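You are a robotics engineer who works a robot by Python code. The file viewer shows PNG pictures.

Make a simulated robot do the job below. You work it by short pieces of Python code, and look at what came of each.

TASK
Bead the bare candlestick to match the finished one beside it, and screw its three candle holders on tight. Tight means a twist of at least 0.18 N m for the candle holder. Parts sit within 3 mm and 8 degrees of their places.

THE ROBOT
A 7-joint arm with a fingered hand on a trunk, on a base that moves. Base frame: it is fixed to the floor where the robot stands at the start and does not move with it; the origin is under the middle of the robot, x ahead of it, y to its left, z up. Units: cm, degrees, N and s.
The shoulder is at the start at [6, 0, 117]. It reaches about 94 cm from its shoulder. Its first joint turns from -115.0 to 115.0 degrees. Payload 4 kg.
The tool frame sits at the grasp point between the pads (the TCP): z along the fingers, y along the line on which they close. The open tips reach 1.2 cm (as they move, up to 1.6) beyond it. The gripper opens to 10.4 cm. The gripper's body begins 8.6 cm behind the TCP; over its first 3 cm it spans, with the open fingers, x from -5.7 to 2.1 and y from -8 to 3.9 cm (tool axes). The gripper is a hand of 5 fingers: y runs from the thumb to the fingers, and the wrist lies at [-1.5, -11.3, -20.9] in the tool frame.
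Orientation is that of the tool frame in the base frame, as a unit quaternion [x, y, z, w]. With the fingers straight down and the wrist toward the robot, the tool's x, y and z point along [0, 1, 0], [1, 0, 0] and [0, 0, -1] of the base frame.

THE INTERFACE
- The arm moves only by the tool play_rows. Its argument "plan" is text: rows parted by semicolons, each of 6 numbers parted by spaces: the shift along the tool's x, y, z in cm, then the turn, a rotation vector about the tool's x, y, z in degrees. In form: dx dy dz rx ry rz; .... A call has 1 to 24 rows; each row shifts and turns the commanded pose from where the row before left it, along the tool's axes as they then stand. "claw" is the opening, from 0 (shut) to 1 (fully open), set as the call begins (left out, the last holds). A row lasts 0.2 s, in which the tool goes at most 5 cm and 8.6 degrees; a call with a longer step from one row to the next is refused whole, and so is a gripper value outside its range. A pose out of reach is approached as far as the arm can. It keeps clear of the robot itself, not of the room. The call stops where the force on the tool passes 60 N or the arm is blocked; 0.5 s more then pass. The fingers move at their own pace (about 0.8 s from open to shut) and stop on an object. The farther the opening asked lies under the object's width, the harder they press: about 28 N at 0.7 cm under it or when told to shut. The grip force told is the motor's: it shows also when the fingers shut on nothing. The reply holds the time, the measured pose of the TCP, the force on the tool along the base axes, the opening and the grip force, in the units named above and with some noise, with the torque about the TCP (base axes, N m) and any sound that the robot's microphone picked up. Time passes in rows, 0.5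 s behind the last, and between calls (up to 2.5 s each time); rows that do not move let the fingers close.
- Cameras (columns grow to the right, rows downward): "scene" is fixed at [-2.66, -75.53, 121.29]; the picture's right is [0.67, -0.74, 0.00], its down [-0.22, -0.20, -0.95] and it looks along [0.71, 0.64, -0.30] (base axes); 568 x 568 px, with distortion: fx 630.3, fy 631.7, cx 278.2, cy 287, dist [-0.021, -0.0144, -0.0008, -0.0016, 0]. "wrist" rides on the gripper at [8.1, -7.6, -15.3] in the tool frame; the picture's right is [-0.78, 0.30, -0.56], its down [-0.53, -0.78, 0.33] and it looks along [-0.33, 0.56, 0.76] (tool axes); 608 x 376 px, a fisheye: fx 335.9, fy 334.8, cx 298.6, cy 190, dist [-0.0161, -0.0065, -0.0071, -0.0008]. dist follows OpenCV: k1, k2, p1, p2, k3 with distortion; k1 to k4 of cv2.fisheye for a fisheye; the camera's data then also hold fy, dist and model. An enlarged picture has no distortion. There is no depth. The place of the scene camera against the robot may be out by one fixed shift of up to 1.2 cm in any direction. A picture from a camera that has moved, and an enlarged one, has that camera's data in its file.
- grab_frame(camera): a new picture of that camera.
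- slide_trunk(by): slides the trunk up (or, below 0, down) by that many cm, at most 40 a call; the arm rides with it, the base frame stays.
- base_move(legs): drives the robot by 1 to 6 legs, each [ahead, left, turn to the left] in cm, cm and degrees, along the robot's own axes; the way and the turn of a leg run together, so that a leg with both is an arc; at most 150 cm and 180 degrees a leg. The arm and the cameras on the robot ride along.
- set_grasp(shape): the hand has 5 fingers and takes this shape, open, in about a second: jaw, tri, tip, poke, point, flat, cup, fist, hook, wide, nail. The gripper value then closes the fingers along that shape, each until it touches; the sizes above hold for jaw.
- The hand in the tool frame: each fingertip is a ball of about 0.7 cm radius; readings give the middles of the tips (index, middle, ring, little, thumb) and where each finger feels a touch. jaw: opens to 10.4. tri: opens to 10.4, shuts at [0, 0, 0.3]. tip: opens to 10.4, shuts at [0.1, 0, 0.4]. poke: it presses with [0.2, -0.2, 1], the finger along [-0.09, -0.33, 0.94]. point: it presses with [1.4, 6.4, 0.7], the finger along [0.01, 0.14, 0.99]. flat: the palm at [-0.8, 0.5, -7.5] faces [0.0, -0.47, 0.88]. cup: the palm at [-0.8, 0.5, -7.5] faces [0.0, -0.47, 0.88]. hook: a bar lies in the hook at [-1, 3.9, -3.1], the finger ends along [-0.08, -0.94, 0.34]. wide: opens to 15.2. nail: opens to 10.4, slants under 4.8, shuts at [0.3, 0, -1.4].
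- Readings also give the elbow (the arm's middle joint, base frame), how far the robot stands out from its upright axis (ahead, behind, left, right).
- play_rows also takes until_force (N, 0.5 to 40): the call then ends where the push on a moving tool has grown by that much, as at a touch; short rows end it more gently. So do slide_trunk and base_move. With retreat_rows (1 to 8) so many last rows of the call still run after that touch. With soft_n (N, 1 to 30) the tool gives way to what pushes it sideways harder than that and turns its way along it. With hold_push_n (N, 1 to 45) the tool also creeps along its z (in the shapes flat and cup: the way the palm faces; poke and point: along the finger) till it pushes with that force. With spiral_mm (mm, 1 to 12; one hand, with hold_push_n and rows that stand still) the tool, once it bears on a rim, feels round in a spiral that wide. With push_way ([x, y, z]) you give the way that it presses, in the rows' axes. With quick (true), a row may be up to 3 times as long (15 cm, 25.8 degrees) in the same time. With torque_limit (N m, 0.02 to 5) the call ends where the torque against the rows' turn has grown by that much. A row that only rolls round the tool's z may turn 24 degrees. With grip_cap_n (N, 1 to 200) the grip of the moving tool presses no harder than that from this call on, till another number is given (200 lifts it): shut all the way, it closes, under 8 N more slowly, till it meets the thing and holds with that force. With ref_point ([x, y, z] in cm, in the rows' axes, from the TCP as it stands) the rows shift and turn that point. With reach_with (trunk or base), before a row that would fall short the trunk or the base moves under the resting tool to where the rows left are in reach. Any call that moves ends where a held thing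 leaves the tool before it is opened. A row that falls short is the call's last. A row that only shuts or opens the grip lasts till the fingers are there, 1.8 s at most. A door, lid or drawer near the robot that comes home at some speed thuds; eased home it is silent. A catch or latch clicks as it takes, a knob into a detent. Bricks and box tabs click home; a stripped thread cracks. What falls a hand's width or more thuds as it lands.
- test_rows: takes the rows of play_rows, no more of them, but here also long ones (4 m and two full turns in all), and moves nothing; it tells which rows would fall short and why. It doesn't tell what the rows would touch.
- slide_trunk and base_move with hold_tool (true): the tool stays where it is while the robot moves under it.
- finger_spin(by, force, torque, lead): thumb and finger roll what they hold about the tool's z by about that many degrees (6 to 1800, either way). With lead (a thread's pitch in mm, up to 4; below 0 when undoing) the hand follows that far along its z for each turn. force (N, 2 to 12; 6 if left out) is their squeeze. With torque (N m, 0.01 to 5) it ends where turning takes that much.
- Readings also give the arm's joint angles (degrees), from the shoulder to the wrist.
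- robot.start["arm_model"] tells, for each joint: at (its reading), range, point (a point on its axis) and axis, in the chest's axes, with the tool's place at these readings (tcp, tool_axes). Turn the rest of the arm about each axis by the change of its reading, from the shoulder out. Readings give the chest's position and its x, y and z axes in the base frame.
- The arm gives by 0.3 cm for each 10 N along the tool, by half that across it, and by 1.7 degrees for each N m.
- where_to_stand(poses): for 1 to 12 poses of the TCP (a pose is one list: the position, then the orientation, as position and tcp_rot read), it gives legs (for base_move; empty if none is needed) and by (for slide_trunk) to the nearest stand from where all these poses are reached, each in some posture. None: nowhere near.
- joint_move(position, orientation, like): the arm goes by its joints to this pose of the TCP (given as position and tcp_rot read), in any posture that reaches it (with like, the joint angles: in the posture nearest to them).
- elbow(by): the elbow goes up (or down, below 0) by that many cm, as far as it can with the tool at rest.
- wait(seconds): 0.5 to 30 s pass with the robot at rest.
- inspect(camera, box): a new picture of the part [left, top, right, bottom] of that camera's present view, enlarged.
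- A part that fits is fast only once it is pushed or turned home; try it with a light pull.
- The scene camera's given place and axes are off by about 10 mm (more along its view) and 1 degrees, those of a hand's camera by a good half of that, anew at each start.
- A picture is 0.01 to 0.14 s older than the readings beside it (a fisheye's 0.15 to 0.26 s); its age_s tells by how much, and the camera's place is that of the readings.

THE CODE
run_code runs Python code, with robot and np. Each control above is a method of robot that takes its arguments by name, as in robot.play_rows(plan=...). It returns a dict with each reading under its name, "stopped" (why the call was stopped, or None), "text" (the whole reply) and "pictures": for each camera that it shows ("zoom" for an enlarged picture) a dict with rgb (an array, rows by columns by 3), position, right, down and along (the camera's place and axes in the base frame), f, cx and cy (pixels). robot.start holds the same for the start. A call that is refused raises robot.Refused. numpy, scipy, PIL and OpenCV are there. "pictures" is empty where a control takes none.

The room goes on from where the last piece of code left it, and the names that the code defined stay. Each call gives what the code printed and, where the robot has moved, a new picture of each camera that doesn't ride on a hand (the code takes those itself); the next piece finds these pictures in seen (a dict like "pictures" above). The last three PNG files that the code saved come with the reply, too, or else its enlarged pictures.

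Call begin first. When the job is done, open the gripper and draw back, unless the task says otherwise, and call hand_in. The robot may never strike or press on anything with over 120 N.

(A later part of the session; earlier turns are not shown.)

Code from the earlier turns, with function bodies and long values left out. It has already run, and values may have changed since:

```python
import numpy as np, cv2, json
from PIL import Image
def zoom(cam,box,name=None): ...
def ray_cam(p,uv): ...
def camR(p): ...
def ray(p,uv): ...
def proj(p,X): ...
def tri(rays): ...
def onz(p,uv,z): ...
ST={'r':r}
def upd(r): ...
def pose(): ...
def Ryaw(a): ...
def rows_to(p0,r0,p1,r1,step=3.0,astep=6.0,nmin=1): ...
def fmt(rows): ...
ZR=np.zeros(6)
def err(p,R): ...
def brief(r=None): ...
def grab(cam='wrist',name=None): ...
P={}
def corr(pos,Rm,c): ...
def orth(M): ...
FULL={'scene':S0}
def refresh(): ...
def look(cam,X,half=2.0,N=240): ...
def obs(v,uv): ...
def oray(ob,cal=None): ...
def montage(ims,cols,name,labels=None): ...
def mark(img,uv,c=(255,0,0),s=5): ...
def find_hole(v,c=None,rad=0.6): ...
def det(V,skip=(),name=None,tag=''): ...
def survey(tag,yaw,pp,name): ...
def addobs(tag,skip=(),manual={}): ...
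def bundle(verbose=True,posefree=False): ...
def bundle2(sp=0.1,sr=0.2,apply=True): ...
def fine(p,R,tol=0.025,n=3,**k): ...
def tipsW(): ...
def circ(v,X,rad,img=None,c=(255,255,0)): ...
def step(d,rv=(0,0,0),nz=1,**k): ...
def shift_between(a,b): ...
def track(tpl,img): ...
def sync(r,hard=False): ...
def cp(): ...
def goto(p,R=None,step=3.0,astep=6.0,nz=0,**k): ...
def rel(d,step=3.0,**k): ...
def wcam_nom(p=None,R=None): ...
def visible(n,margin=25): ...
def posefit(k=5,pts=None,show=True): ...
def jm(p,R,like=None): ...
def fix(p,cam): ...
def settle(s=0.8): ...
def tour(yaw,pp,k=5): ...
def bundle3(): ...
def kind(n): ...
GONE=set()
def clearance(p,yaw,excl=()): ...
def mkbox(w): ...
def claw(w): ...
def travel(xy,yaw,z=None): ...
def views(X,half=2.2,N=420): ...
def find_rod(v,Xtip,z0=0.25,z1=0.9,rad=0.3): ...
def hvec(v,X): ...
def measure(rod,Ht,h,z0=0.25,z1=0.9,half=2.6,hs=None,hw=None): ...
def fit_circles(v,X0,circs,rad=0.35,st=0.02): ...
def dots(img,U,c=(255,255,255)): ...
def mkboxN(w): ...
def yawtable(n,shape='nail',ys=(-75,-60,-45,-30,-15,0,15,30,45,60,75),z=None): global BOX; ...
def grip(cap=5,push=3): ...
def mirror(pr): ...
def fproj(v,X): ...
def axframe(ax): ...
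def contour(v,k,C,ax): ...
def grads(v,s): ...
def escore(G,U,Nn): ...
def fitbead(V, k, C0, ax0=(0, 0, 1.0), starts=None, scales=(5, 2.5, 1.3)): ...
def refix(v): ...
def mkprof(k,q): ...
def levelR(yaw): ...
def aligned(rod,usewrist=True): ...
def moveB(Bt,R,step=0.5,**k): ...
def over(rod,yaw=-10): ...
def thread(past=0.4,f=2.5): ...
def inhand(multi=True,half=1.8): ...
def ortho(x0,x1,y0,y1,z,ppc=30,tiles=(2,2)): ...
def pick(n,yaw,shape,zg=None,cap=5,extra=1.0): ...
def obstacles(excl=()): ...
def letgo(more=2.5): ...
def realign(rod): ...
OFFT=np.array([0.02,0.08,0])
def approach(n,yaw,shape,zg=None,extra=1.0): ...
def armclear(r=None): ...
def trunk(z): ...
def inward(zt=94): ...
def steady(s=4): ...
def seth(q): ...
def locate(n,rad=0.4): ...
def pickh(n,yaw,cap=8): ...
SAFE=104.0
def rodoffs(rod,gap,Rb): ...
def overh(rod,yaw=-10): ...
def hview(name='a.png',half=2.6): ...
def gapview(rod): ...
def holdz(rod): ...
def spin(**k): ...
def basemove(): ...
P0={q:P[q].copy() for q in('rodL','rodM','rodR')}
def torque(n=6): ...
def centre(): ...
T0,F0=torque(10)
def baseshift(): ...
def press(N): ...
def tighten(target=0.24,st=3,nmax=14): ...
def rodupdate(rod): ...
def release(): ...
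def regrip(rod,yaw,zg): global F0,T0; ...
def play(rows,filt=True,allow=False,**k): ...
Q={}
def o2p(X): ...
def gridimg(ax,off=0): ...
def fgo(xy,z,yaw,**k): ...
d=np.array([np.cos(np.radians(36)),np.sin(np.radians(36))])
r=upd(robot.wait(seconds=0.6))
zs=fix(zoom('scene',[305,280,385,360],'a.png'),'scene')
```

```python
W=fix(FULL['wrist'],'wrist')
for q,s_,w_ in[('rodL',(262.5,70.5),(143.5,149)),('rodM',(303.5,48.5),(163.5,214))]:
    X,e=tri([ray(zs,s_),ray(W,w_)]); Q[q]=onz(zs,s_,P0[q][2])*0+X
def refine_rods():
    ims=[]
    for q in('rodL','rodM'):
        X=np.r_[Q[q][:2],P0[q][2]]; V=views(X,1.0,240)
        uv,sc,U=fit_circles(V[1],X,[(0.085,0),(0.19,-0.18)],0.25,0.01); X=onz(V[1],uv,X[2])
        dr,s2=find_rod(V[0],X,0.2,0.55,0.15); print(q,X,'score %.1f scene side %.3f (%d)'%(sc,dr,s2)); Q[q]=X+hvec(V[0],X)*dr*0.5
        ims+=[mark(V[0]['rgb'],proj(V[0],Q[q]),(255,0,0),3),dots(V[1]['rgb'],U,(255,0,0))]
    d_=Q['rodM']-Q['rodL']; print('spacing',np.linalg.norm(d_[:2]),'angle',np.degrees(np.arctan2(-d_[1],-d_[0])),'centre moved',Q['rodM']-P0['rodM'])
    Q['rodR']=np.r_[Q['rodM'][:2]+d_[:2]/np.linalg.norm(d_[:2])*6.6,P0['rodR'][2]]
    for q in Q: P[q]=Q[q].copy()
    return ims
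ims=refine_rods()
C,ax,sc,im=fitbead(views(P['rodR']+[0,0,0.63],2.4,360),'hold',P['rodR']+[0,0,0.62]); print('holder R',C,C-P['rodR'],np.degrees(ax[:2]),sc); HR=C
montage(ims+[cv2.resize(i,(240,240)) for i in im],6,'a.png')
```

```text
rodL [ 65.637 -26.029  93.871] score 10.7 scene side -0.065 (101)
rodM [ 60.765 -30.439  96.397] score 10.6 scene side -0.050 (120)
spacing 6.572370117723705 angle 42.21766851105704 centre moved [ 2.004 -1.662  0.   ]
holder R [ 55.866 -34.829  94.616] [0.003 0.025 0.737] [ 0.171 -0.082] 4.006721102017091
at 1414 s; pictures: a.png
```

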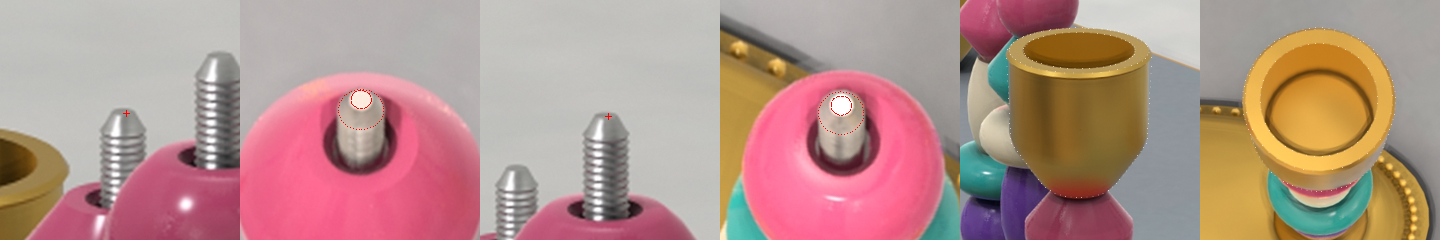

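```python
KNOWN={'stopped','text','pictures','clock','position','tcp_rot','force','mean force','wrist_torque','width','finger_force','shape','fingertips','touch','joint angles','elbow',"joints allow a turn about the tool's z of",'trunk travel left (down, up)','robot x, y, heading','stands out','chest position','chest axes','fingers rolled','strokes'}
def upd(r):
    if 'position' in r and 'tcp_rot' in r: ST['r']=r
    ex={k:r[k] for k in r if k not in KNOWN}
    if ex: print('EXTRA',ex)
    return r
OFF3=np.array([0.0,0.12,0])
def overholder(C,yaw,zg,off,w=4.2):
    R=Ryaw(yaw); T=C-R.apply(off)
    if cp()[0][2]<SAFE-0.1: goto([*cp()[0][:2],SAFE],step=1.5,filt=False)
    play([ZR]*3,claw=claw(w)); goto([*T[:2],SAFE],R,filt=False); jm([*T[:2],SAFE],R)
    goto([*T[:2],zg+2.4],step=1,filt=False,until_force=3); settle()
    top=C+[0,0,1.45]; v=look('wrist',top,2,320); uv,sc,U=fit_circles(v,top,[(1.11,0),(1.40,0)],0.4); X=onz(v,uv,top[2]); print('  wrist check',X-top,round(sc,1),ST['r']['joint angles'])
    assert sc>8.5
    T=X-R.apply(off); goto([*T[:2],zg],step=0.4,until_force=3,filt=False); settle()
    v=look('wrist',top,2,320); uv,sc,U=fit_circles(v,top,[(1.11,0),(1.40,0)],0.4); X=onz(v,uv,top[2]); e=(X-R.apply(off)-cp()[0])[:2]; print('  low offset',e,round(sc,1))
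    if np.linalg.norm(e)>0.06: rel(np.r_[0.6*e,0],filt=False); settle()
def gripstate():
    T,F=torque(3); r=ST['r']; f=r['fingertips']; print('  T',T-T0,'F',F-F0,'grip',r['finger_force'],'tips',f[0],f[1],f[4],'touch',r.get('touch')); return T-T0,F-F0
overholder(HR,10,HR[2]+1.45-0.55,OFF3)
T0,F0=torque(10); print(T0,F0)
play([ZR]*8,claw=0.0,grip_cap_n=4); T,F=gripstate()
settle(); s,w=views(HR,2.6,460); montage([s['rgb'],w['rgb']],2,'a.png')
```

```text
wrist check [-0.038  0.029  0.   ] 10.3 [37.9, 1.4, -3.5, 107.1, 36.5, 52.5, -69.2]
  low offset [-0.046 -0.015] 11.0
[ 0.002  0.005 -0.016] [ 0.067  0.04  -0.126]
  T [-0.005 -0.005  0.043] F [0.77  0.78  0.153] grip 3.9 tips [0.84, 1.63, 0.36] [-0.87, 1.93, 0.38] [-0.02, -1.94, 0.21] touch [[0.55, 1.3, 0.37], [-0.7, 1.44, 0.39], None, None, [-0.02, -1.31, 0.3]]
at 1433 s; pictures: scene, a.png
```

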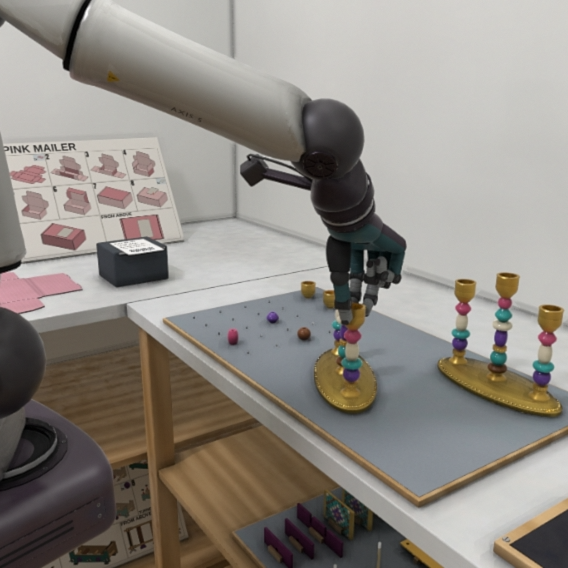

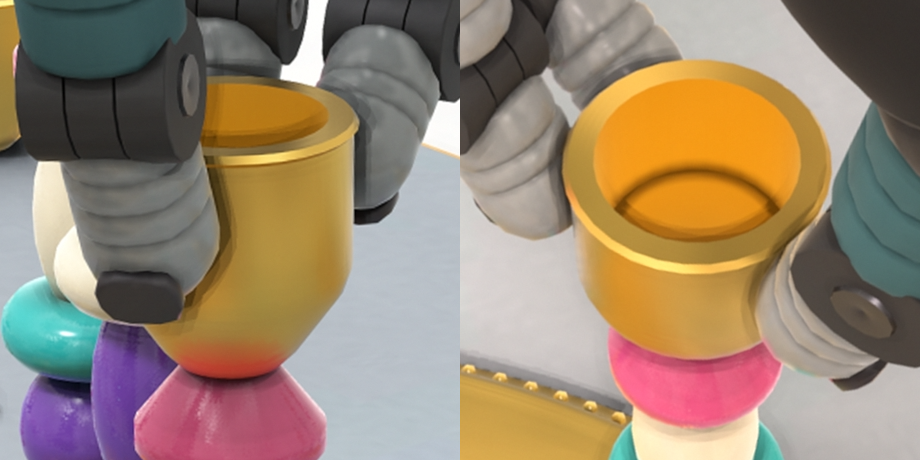

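```python
def squeeze(caps=(10,16,22)):
    for c_ in caps:
        play([ZR]*5,claw=0.0,grip_cap_n=c_); T,F=gripstate()
        if np.linalg.norm(F[:2])>1.0: rel(np.r_[np.clip(0.025*F[:2],-0.08,0.08),0],filt=False)
def twist(target=0.24,st=1.5,nmax=14,ref=(0,0.08,0)):
    tot=0; f0=np.array(ST['r']['fingertips']); log=[]; ok=False
    for i in range(nmax):
        play([np.r_[0,0,0,0,0,st]],filt=False,ref_point=list(ref)); tot+=st; T,F=torque(3); r=ST['r']; tz=(T-T0)[2]; f=np.array(r['fingertips']); dx=(f-f0)[[0,1,4],0]
        print(tot,'Tz %.3f'%tz,'F',F-F0,'grip',r['finger_force'],'tip dx',dx); log.append(tz)
        if tz>=target: ok=True; break
        if np.abs(dx).max()>0.45 or np.linalg.norm((F-F0)[:2])>3.5: print('guard'); break
        if np.linalg.norm((F-F0)[:2])>1.5: rel(np.r_[np.clip(0.02*(F-F0)[:2],-0.05,0.05),0],filt=False)
    back=min(tot,max(0,tz)/0.03)
    play([np.r_[0,0,0,0,0,-back/2]]*2,filt=False,ref_point=list(ref)); gripstate()
    return ok,log
squeeze()
print(twist())
```

```text
T [-0.015  0.002  0.036] F [ 0.706  0.547 -0.017] grip 9.9 tips [1.07, 1.63, 0.42] [-0.85, 1.81, 0.43] [-0.06, -1.83, 0.29] touch [[0.81, 1.24, 0.37], [-0.8, 1.26, 0.39], None, None, [-0.03, -1.41, 0.34]]
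  T [ 0.015 -0.038  0.056] F [0.373 0.887 0.199] grip 15.8 tips [0.86, 1.7, 0.42] [-0.85, 1.81, 0.43] [-0.06, -1.83, 0.29] touch [[0.64, 1.29, 0.42], [-0.77, 1.27, 0.38], None, None, [0.04, -1.31, 0.32]]
  T [-0.009 -0.022 -0.011] F [ 0.566 -0.737  0.166] grip 21.7 tips [0.99, 1.58, 0.49] [-0.87, 1.78, 0.44] [-0.05, -1.67, 0.25] touch [[0.84, 1.21, 0.46], [-0.71, 1.25, 0.41], None, None, [-0.04, -1.35, 0.3]]
1.5 Tz 0.069 F [ 0.62  -1.59   0.919] grip 22.1 tip dx [0.  0.1 0. ]
3.0 Tz 0.149 F [0.346 1.043 1.233] grip 22.5 tip dx [0.  0.1 0. ]
4.5 Tz 0.189 F [0.406 1.347 1.409] grip 22.4 tip dx [0.   0.07 0.  ]
6.0 Tz 0.216 F [0.003 1.46  0.829] grip 21.9 tip dx [0.   0.07 0.  ]
7.5 Tz 0.159 F [1.63  1.957 0.923] grip 22.2 tip dx [-0.01  0.07  0.25]
9.0 Tz 0.099 F [0.423 2.737 1.096] grip 22.2 tip dx [ 0.01 -0.05  0.13]
10.5 Tz 0.073 F [0.236 2.303 1.263] grip 21.8 tip dx [ 0.01 -0.05  0.13]
12.0 Tz 0.029 F [0.433 2.27  0.439] grip 22.3 tip dx [ 0.01 -0.05  0.06]
13.5 Tz 0.069 F [-1.944 -0.343  0.443] grip 21.8 tip dx [ 0.07 -0.05  0.01]
15.0 Tz 0.129 F [-0.68   1.403 -0.307] grip 22.0 tip dx [ 0.07 -0.05 -0.08]
16.5 Tz 0.169 F [-0.217  1.457  0.079] grip 22.0 tip dx [-0.08 -0.05 -0.04]
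18.0 Tz 0.213 F [-0.08   1.747  0.276] grip 22.1 tip dx [-0.08 -0.05 -0.04]
19.5 Tz 0.273 F [ 0.303  1.75  -0.014] grip 22.2 tip dx [-0.08 -0.05 -0.04]
  T [ 0.008 -0.012  0.069] F [ 1.55  -1.02  -0.014] grip 21.5 tips [0.73, 1.53, 0.4] [-1.03, 1.67, 0.31] [0.14, -1.78, 0.3] touch [[0.63, 1.11, 0.35], [-0.83, 1.42, 0.32], None, None, [0.1, -1.29, 0.32]]
(True, [np.float64(0.06933333333333333), np.float64(0.14933333333333332), np.float64(0.18933333333333335), np.float64(0.21599999999999997), np.float64(0.15933333333333333), np.float64(0.09933333333333333), np.float64(0.07266666666666667), np.float64(0.029333333333333336), np.float64(0.06933333333333333), np.float64(0.12933333333333333), np.float64(0.16933333333333334), np.float64(0.21266666666666667), np.float64(0.27266666666666667)])
at 1475 s; pictures: scene
```

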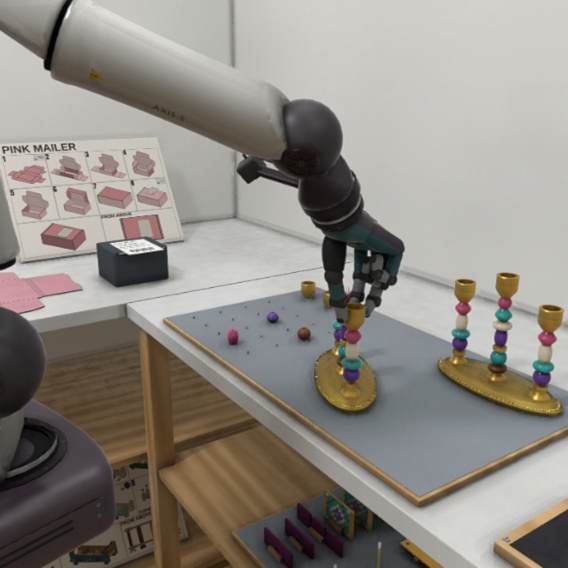

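```python
print(cp()); print(P); print(Q if 'Q' in globals() else None)
print(torque(5))
```

```text
(array([ 55.722, -34.615,  95.516]), Rotation.from_matrix(array([[ 0.007,  1.   ,  0.   ],
                            [ 1.   , -0.007,  0.   ],
                            [ 0.   ,  0.   , -1.   ]])))
{'teal_bic': array([70.269,  1.394, 84.671]), 'teal_ball': array([76.37 , -0.65 , 84.773]), 'pink_bicA': array([80.991, -4.7  , 84.673]), 'purp_bic': array([70.804, -7.847, 84.666]), 'pink_bicB': array([63.673, -4.399, 84.667]), 'pink_ball': array([59.796, -5.017, 84.371]), 'pink_bar': array([59.595, -9.669, 85.164]), 'cream_barA': array([ 79.209, -10.03 ,  85.159]), 'hold1': array([85.39, -3.76, 85.85]), 'hold2': array([ 83.63, -10.51,  85.85]), 'hold3': array([ 81.88, -17.26,  85.85]), 'brown_ball': array([ 68.476, -16.737,  84.768]), 'spA': array([ 76.041, -20.86 ,  83.659]), 'spB': array([ 68.45 , -24.764,  83.661]), 'brown_disc': array([ 78.911, -22.693,  83.873]), 'cream_disc': array([ 82.523, -29.296,  83.872]), 'cream_barB': array([ 64.635, -31.263,  85.158]), 'purp_bar': array([ 53.879, -20.674,  85.17 ]), 'purp_ballA': array([ 65.859, -36.952,  84.769]), 'purp_ballB': array([ 63.66 , -44.17 ,  84.769]), 'teal_discA': array([ 49.888, -46.461,  83.878]), 'rodL': array([ 65.618, -26.002,  93.871]), 'rodM': array([ 60.751, -30.419,  96.397]), 'rodR': array([ 55.863, -34.853,  93.879]), 'teal_discB': array([ 63.525, -51.197,  83.873]), 'spC': array([ 57.513, -51.356,  83.656])}
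{'rodL': array([ 65.618, -26.002,  93.871]), 'rodM': array([ 60.751, -30.419,  96.397]), 'rodR': array([ 55.863, -34.853,  93.879])}
(array([ 0.002, -0.02 , -0.038]), array([1.026, 0.196, 0.164]))
at 1477 s; pictures: scene
```

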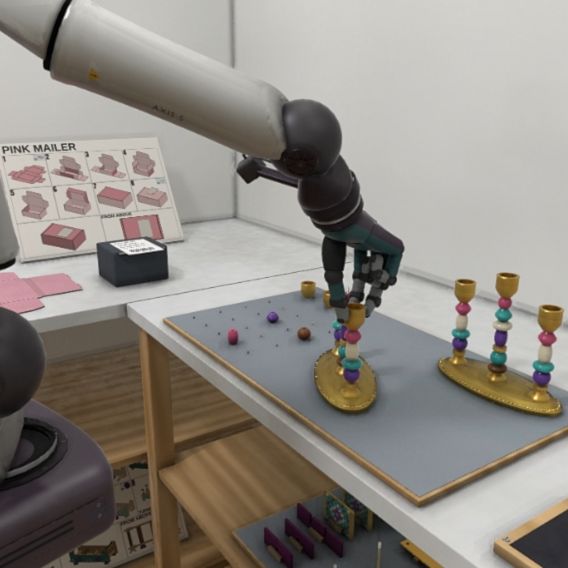

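```python
print(ST['r']['text'])
V=views(np.array([55.87,-34.83,94.6]),5,500)
montage([v['rgb'] for v in V],2,'a.png')
```

```text
clock: 1477.4
position: [55.76, -34.64, 95.68]
tcp_rot: [0.711, 0.703, 0.001, 0.001]
force: [1.2, 0.7, -0.2]
mean force: [0.55, 0.88, 0.13]
wrist_torque: [0.02, -0.01, -0.07]
width: 1.73
finger_force: 22.2
shape: tri
fingertips: [[0.73, 1.53, 0.4], [-0.98, 1.68, 0.4], [-2.48, -0.45, -6.52], [-3.7, -0.53, -7.04], [-0.02, -1.65, 0.29]]
touch: [[0.59, 1.13, 0.43], [-0.78, 1.4, 0.4], -, -, [0.02, -1.33, 0.3]]
joint angles: [35.6, -0.2, -3.1, 112.9, 34.1, 41.8, -58.7]
elbow: [18.78, -15.89, 129.64]
trunk travel left (down, up): [-53.0, 46.0]
robot x, y, heading: [13.05, -16.03, 0.3]
stands out: [48.2, 27.6, 27.6, 27.6]
chest position: [13.19, -15.8, 95.01]
chest axes: [[1.0, 0.0008, -0.0008], [-0.0008, 1.0, -0.0002], [0.0008, 0.0002, 1.0]]
at 1477 s; pictures: a.png
```

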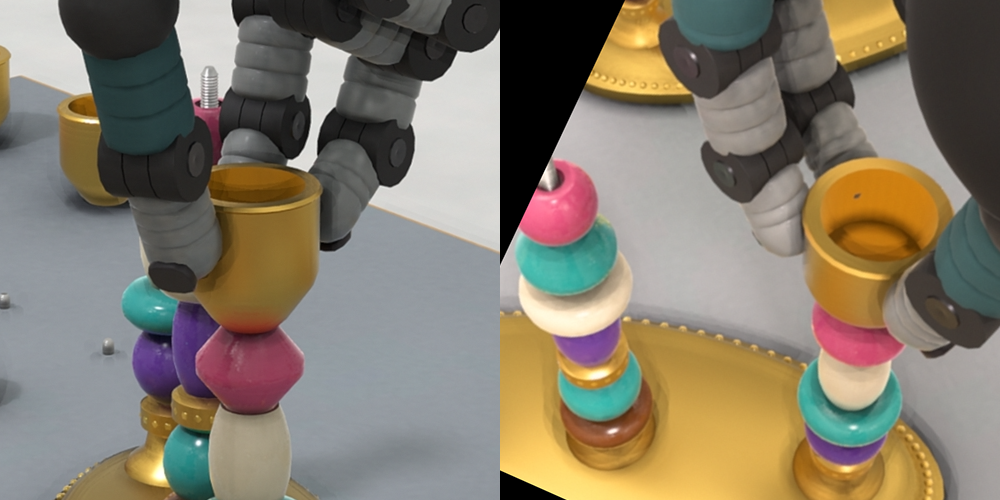

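```python
play([ZR]*4,claw=0.0,grip_cap_n=12,filt=False,allow=True); gripstate()
play([ZR]*4,claw=0.0,grip_cap_n=5,filt=False,allow=True); gripstate()
play([ZR]*5,claw=claw(4.2),filt=False,allow=True); gripstate()
r=goto([*cp()[0][:2],99.5],step=0.5,until_force=3,filt=False,allow=True); print(r['stopped']); brief()
if not r['stopped']:
    goto([*cp()[0][:2],SAFE],step=1.5,filt=False); goto([60,-38,SAFE],Ryaw(0),filt=False); jm([60,-38,SAFE],Ryaw(0)); settle()
    ims=refine_rods(); montage(ims,4,'a.png'); print(P['rodL'],P['rodM'],P['rodR'])
```

```text
T [ 0.011 -0.012 -0.001] F [1.383 1.683 0.053] grip 12.1 tips [0.73, 1.53, 0.4] [-0.86, 1.81, 0.32] [-0.08, -1.8, 0.28] touch [[0.49, 1.08, 0.45], [-0.74, 1.44, 0.38], None, None, [-0.15, -1.28, 0.27]]
  T [-0.009 -0.032 -0.011] F [ 2.06  -0.253  0.486] grip 4.6 tips [0.93, 1.62, 0.38] [-0.88, 1.91, 0.41] [-0.05, -1.86, 0.26] touch [[0.58, 1.16, 0.37], [-0.9, 1.41, 0.49], None, None, [-0.12, -1.3, 0.34]]
  T [-0.005 -0.005  0.023] F [-0.187  0.253  0.089] grip 0.1 tips [0.87, 2.91, 0.4] [-0.92, 2.76, 0.4] [-0.04, -2.91, 0.29] touch None
None
{'clock': 1489.6, 'position': [55.7, -34.48, 99.54], 'tcp_rot': [0.711, 0.704, 0.001, 0.001], 'force': [0.2, 0.1, -0.3], 'wrist_torque': [0.02, 0.03, 0.0], 'width': 4.16, 'finger_force': 0.0} tips [0.87, 2.91, 0.4] [-0.04, -2.91, 0.29] {}
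rodL [ 65.61  -26.066  93.871] score 10.7 scene side -0.040 (99)
rodM [ 60.741 -30.488  96.397] score 10.7 scene side -0.050 (120)
spacing 6.576391983329613 angle 42.20417239090712 centre moved [ 1.98  -1.711  0.   ]
[ 65.598 -26.05   93.871] [ 60.726 -30.467  96.397] [ 55.837 -34.901  93.879]
at 1493 s; pictures: scene, a.png
```

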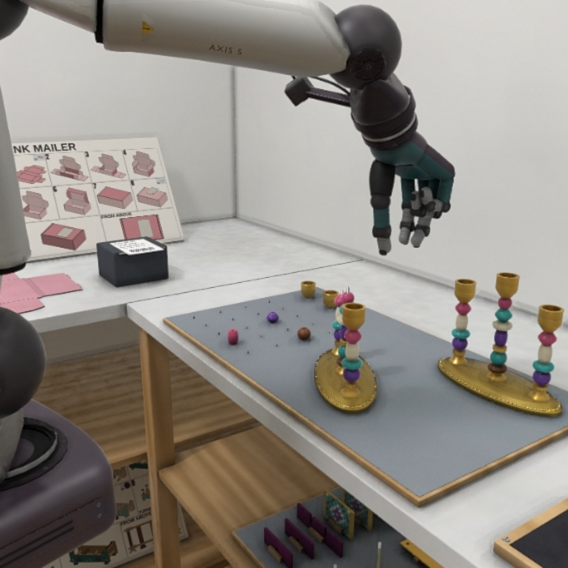

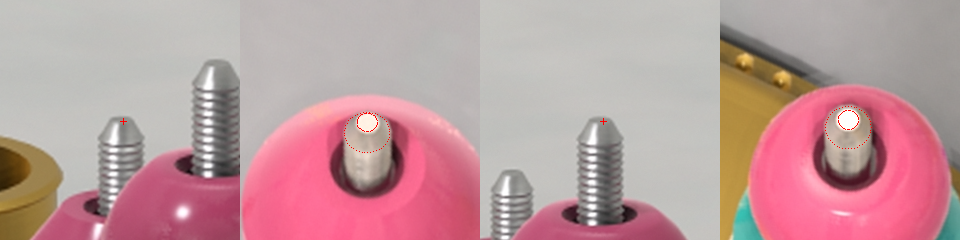

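```python
goto([72,-16,SAFE],Ryaw(0),filt=False); trunk(102); print(ST['r']['joint angles'])
yawtable('hold2','tip',z=85.25); print(GONE)
```

```text
[9.7, 13.5, 8.8, 94.8, -1.5, 34.7, -1.0]
hold2 tip -75:1.3 hold1| -60:2.5 hold1| -45:3.6 hold1| -30:3.7 pin| -15:3.6 pin| 0:3.5 pin| 15:3.3 hold1| 30:2.4 hold1| 45:1.7 hold1| 60:1.2 hold1| 75:1.3 hold1|
{'pink_bicB', 'brown_disc', 'teal_ball', 'teal_discA', 'cream_barB', 'spA', 'purp_ballB', 'spC', 'pink_bicA', 'cream_disc', 'cream_barA', 'teal_discB', 'teal_bic', 'pink_ball', 'purp_ballA', 'spB', 'purp_bar', 'hold3'}
at 1498 s; pictures: scene
```

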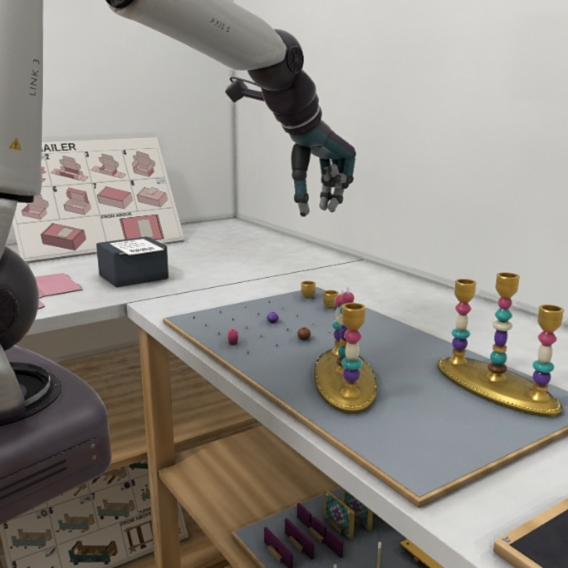

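```python
pickh('hold2',-15)
```

```text
hold2 hover offset [ 0.04  -0.033  0.   ] score 11.2 [-12.5, 42.7, -7.8, 79.7, -21.2, 24.7, 40.1]
  low offset [ 0.09  -0.042] score 11.3
  low offset [-0.006  0.019]
{'clock': 1517.6, 'position': [83.66, -10.5, 85.18], 'tcp_rot': [0.794, 0.608, 0.0, 0.002], 'force': [-0.3, -0.4, -0.5], 'mean force': [0.05, -0.05, -0.33], 'wrist_torque': [-0.01, 0.01, 0.02], 'width': 2.52, 'finger_force': 8.3} tips [-0.07, 1.85, 0.35] [0.05, -1.83, 0.22] {'touch': [[0.09, 1.49, 0.28], None, None, None, [0.07, -1.24, 0.25]]}
{'clock': 1519.6, 'position': [83.64, -10.42, 86.83], 'tcp_rot': [0.794, 0.608, 0.0, 0.002], 'force': [-0.8, 0.3, -0.4], 'mean force': [-0.12, 0.39, -0.48], 'wrist_torque': [-0.02, 0.01, -0.01], 'width': 2.52, 'finger_force': 8.4} tips [-0.07, 1.85, 0.35] [0.05, -1.83, 0.22] {'touch': [[0.08, 1.43, 0.29], None, None, None, [0.12, -1.3, 0.27]]}
  in hand centre [0.128 0.083 0.696] axis(tool) deg [0.255 2.036] world tilt [ 2.032 -0.281] score 3.63
at 1520 s; pictures: scene, a.png, b.png
```

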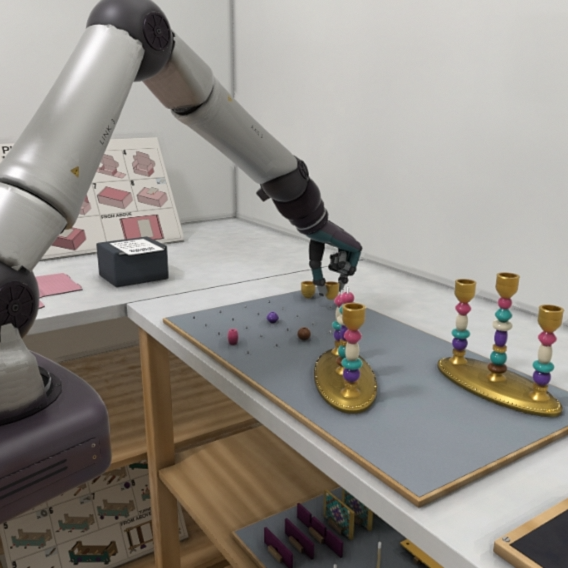

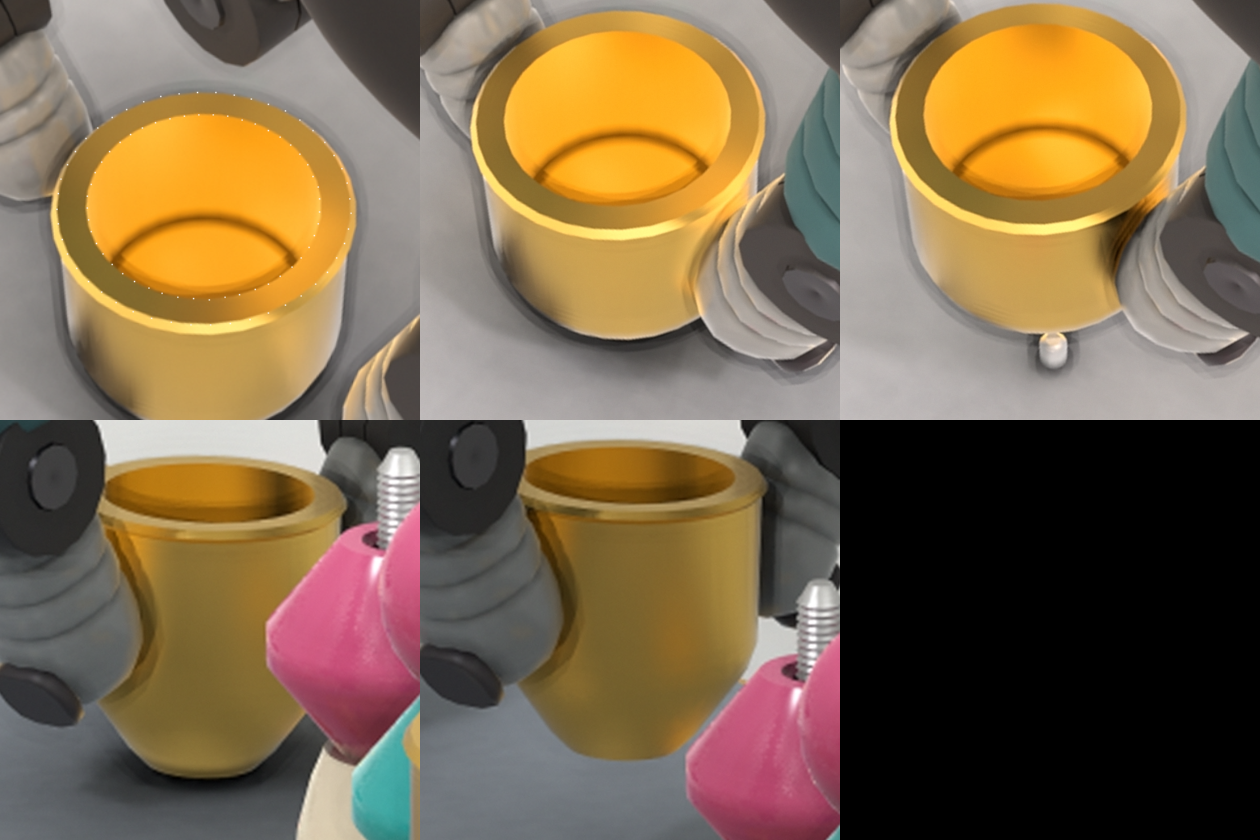

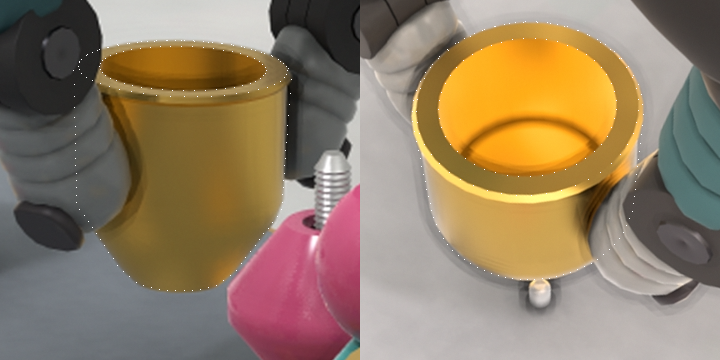

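```python
inward(95)
e=overh('rodL',10); print(e); brief()
```

```text
[14.4, 8.9, 4.0, 89.0, -0.4, 45.1, -0.3]
[26.8, 7.0, 4.9, 102.1, 30.5, 40.8, -50.0] 2.46
  in hand centre [0.139 0.075 0.724] axis(tool) deg [0.339 1.393] world tilt [-0.648 -0.029] score 3.13
  gap 1.97 rod offs [(-0.02, 102), (-0.15, 120)] xy err [-0.105 -0.095]
  in hand centre [0.204 0.058 0.682] axis(tool) deg [0.124 1.574] world tilt [-0.432 -0.209] score 3.08
  gap 0.94 rod offs [(-0.02, 102), (-0.06, 116)] xy err [0.043 0.122]
  in hand centre [0.167 0.065 0.689] axis(tool) deg [0.402 1.657] world tilt [-0.399  0.08 ] score 3.14
  gap 0.94 rod offs [(-0.02, 102), (-0.09, 120)] xy err [-0.    -0.025]
0.025076307245381072
{'clock': 1535.6, 'position': [65.55, -26.18, 96.87], 'tcp_rot': [0.643, 0.766, 0.016, 0.009], 'force': [0.1, 0.3, 0.0], 'mean force': [0.05, -0.28, -0.37], 'wrist_torque': [-0.02, 0.01, 0.01], 'width': 2.47, 'finger_force': 7.8} tips [0.12, 1.88, 0.28] [0.04, -1.77, 0.32] {'touch': [[-0.02, 1.53, 0.35], None, None, None, [0.09, -1.27, 0.34]]}
at 1536 s; pictures: scene, b.png
```

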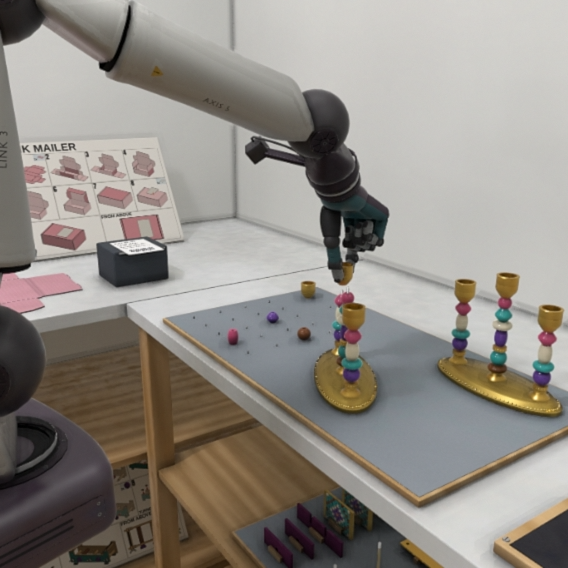

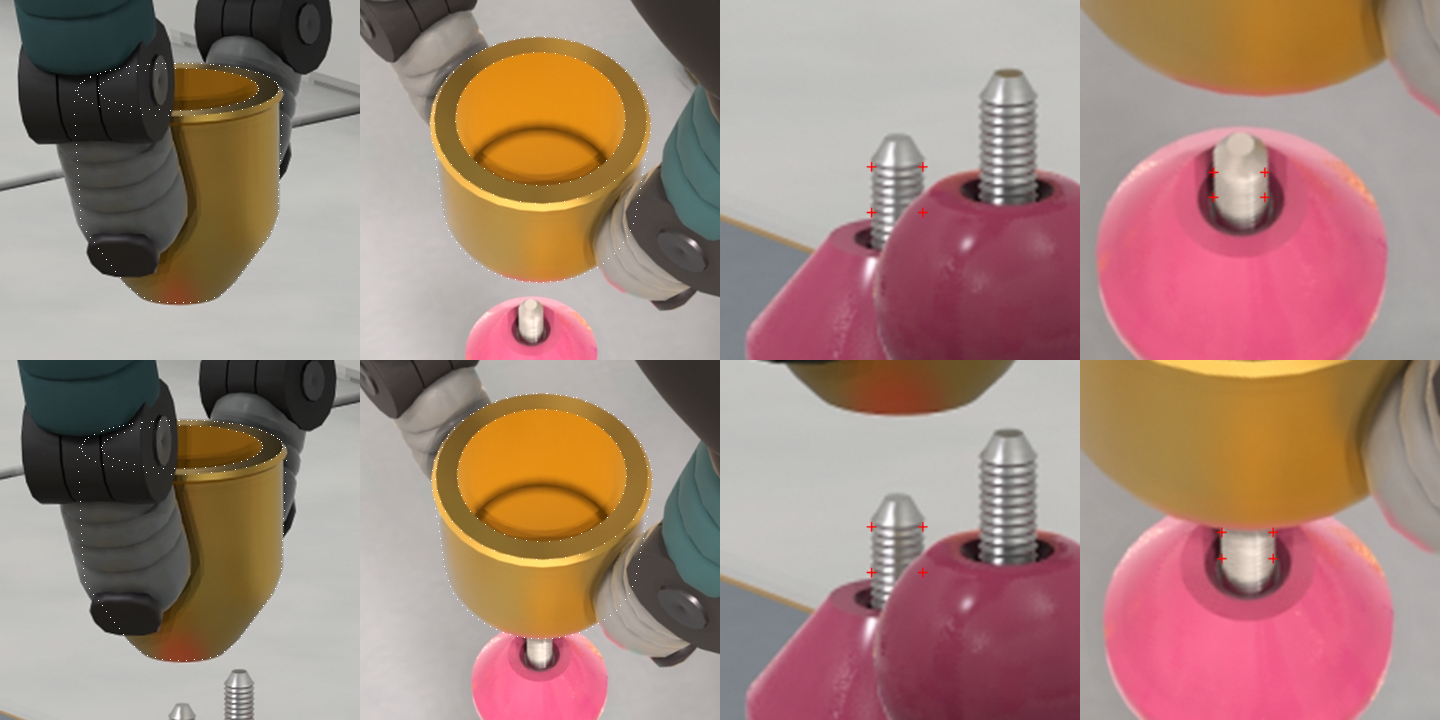

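```python
e,gap,B,ims=aligned('rodL')
if np.linalg.norm(e)>0.05: 
    rel(np.r_[-0.5*e,0],filt=False); settle(); e,gap,B,ims=aligned('rodL')
T0,F0=torque(4); print('F0',F0)
z0=cp()[0][2]
rel([0,0,-(gap-0.2)],step=0.2,filt=False,until_force=2); settle()
for i in range(12):
    rel([0,0,-0.08],filt=False); T,F=torque(2); g=gap-(z0-cp()[0][2]); print('gap %.2f'%g,'F',F-F0,'z',ST['r']['position'][2])
    if (F-F0)[2]>1.2 or np.linalg.norm((F-F0)[:2])>1.5: break
V=views(P['rodL']+[0,0,0.6],2.5,420); montage([v['rgb'] for v in V],2,'a.png')
```

```text
in hand centre [0.168 0.064 0.686] axis(tool) deg [0.386 1.706] world tilt [-0.348  0.072] score 3.17
  gap 0.94 rod offs [(-0.02, 102), (-0.095, 120)] xy err [-0.007 -0.027]
F0 [-0.14   0.055 -0.718]
gap 0.12 F [-0.175 -0.21   0.328] z 96.09
gap 0.04 F [-0.055 -0.17   0.188] z 96.11
gap -0.04 F [ 0.14  -0.12   0.228] z 95.91
gap -0.12 F [-0.025 -0.235  0.098] z 95.89
gap -0.20 F [ 0.25  -0.29   0.338] z 95.75
gap -0.28 F [-0.01   0.195  0.203] z 95.72
gap -0.36 F [ 0.035 -0.005  0.113] z 95.66
gap -0.44 F [ 0.865 -0.105  0.253] z 95.56
gap -0.52 F [ 1.41  -0.61   1.542] z 95.53
at 1553 s; pictures: scene, a.png
```

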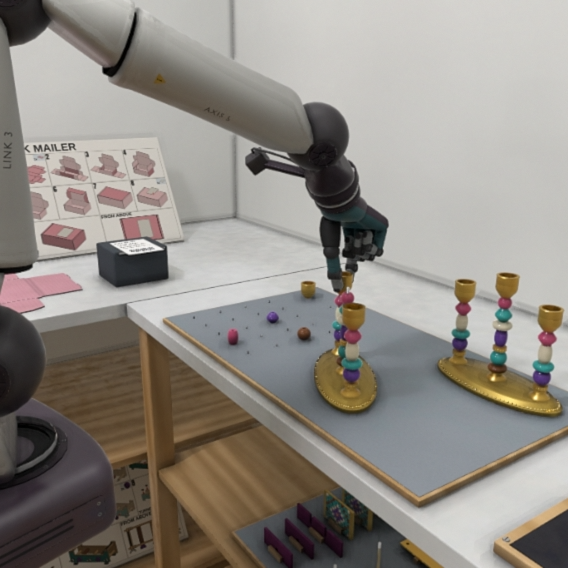

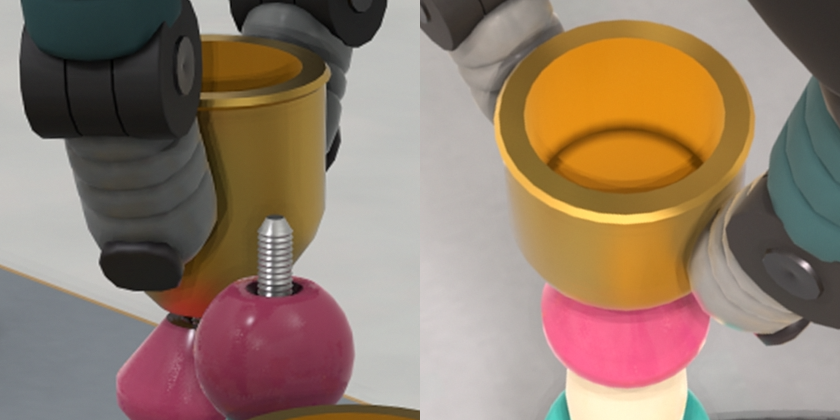

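```python
rel([0.03,-0.01,0.07],filt=False); T,F=torque(3); print(F-F0)
r=spin(by=360,lead=0.7,torque=0.1); print(r['text'])
settle()
V=views(P['rodL']+[0,0,0.6],2.5,420); montage([v['rgb'] for v in V],2,'a.png')
```

```text
[-1.037 -0.932  0.807]
{'stopped': None, 'clock': 1574.0, 'position': [65.62, -26.14, 95.54], 'force': [-0.9, 0.4, -0.5], 'wrist_torque': [0.0, 0.03, 0.01], 'width': 2.94, 'finger_force': 0.0, 'fingers rolled': 359.0, 'strokes': 9}
clock: 1574.0
position: [65.62, -26.14, 95.54]
tcp_rot: [0.642, 0.766, 0.016, 0.009]
force: [-0.9, 0.4, -0.5]
wrist_torque: [0.0, 0.03, 0.01]
width: 2.94
finger_force: 0.0
shape: tip
fingertips: [[0.65, 2.24, 0.35], [-0.8, -0.28, -5.12], [-2.52, -0.52, -6.1], [-3.71, -0.62, -6.61], [-0.82, -2.16, 0.24]]
joint angles: [27.0, 8.7, 5.4, 104.4, 32.6, 37.1, -52.9]
elbow: [23.66, -18.38, 129.93]
trunk travel left (down, up): [-52.9, 46.1]
robot x, y, heading: [13.05, -16.03, 0.3]
stands out: [57.1, 27.6, 27.6, 27.6]
chest position: [13.17, -15.88, 95.11]
chest axes: [[1.0, 0.0007, -0.001], [-0.0007, 1.0, -0.0003], [0.001, 0.0003, 1.0]]
fingers rolled: 359.0
strokes: 9
at 1575 s; pictures: scene, a.png
```

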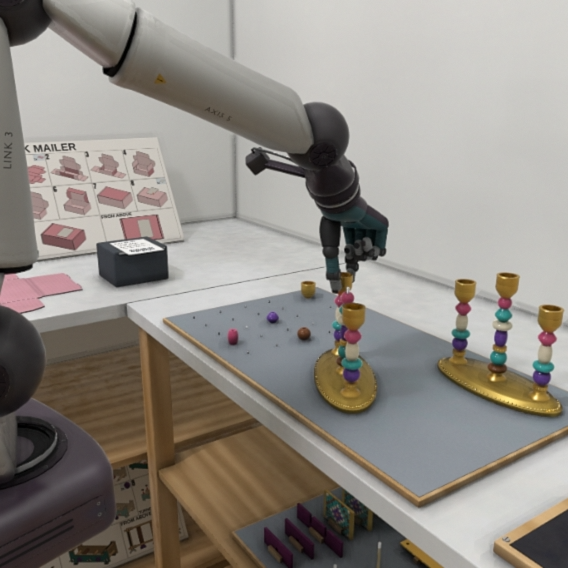

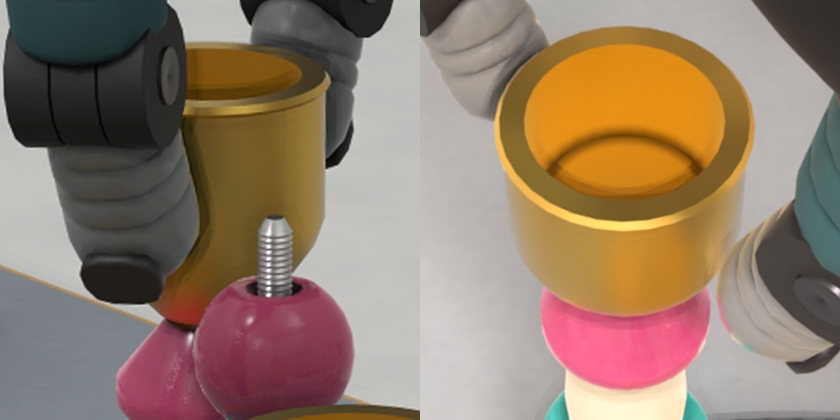

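```python
print(OFFT,OFF3)
def holdfit(C0,half=2.5):
    V=views(C0,half,360); res=fitbead(V,'hold',C0); return V,res
C0=P['rodL']+[0,0,1.45-0.6]
V,res=holdfit(C0); print(res if not isinstance(res,tuple) else [x for x in res if not isinstance(x,list)][:3])
```

```text
[0.02 0.08 0.  ] [0.   0.12 0.  ]
[array([ 65.621, -25.996,  94.742]), array([ 0.004, -0.002,  1.   ]), np.float64(3.180651831873408)]
at 1575 s; pictures: 2664_zoom.png, 2665_zoom.png
```

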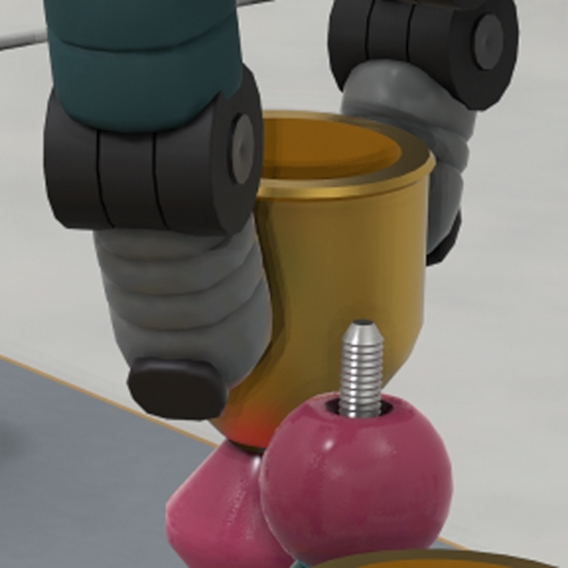

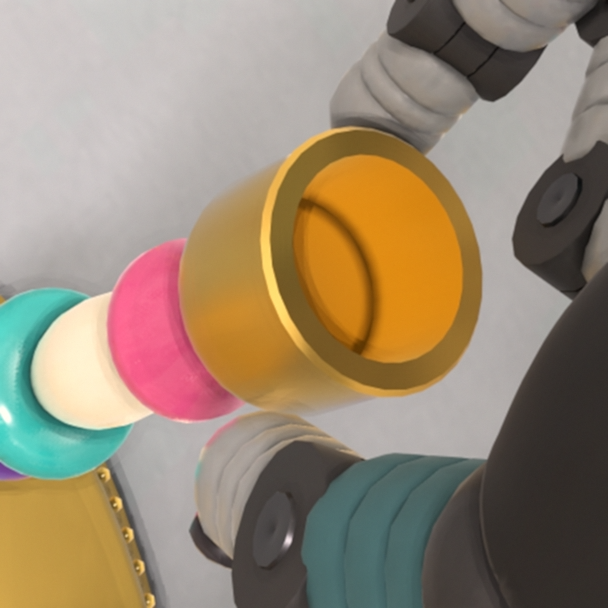

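```python
C=res[0]; R=Ryaw(10); T=C-R.apply(OFFT); T[2]=C[2]+0.75
print(cp()[0],T)
goto(T,R,step=0.1,astep=1,filt=False); settle()
V,res=holdfit(C); print(res[:3], 'rel tool',R.inv().apply(res[0]-cp()[0]))
r=spin(by=720,lead=0.7,torque=0.08); print(r['stopped'])
settle(); V,res=holdfit(C-[0,0,0.1]); print(res[:3], 'rel tool',cp()[1].inv().apply(res[0]-cp()[0])); montage(res[3],2,'a.png')
```

```text
[ 65.62 -26.14  95.54] [ 65.545 -26.029  95.492]
(array([ 65.669, -25.967,  94.746]), array([-0.001,  0.002,  1.   ]), np.float64(3.1512260440296225)) rel tool [0.039 0.133 0.746]
{'stopped': 'the twist at the wrist rose to the torque asked for', 'clock': 1610.7, 'position': [65.6, -26.08, 95.26], 'force': [0.3, 0.0, -0.1], 'mean force': [0.41, -0.42, 0.03], 'wrist_torque': [-0.01, -0.03, -0.02], 'width': 3.39, 'finger_force': 0.1, 'fingers rolled': 694.0, 'strokes': 16}
the twist at the wrist rose to the torque asked for
(array([ 65.638, -25.981,  94.565]), array([ 0.002, -0.002,  1.   ]), np.float64(3.29812124354404)) rel tool [0.092 0.054 0.695]
at 1611 s; pictures: scene, a.png
```

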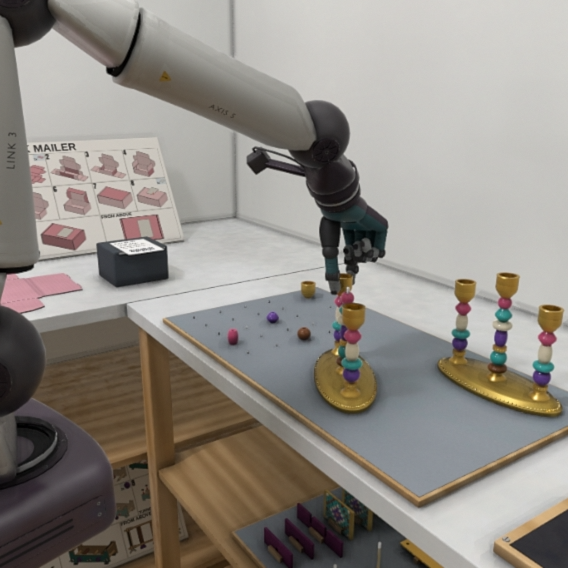

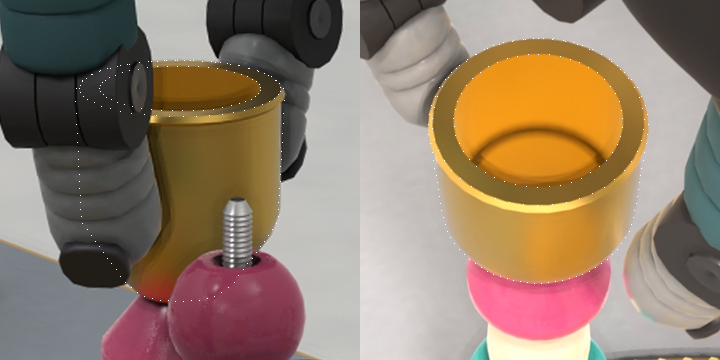

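```python
HL=res[0].copy(); HL[2]=94.59
play([ZR]*3,claw=claw(4.2),filt=False,allow=True)
goto([*cp()[0][:2],99.5],step=0.5,until_force=3,filt=False); goto([*cp()[0][:2],SAFE],step=1.5,filt=False)
upd(robot.set_grasp(shape='tri'))
overholder(HL,55,HL[2]+0.9,OFF3)
T0,F0=torque(10); print(T0,F0)
V=views(HL,6,480); montage([v['rgb'] for v in V],2,'a.png')
```

```text
wrist check [-0.058  0.073  0.   ] 10.6 [32.5, 20.1, 8.0, 85.0, 35.5, 71.6, -90.8]
  low offset [-0.052 -0.007] 11.1
[-0.002  0.001 -0.012] [ 0.134 -0.055 -0.031]
at 1633 s; pictures: scene, a.png
```

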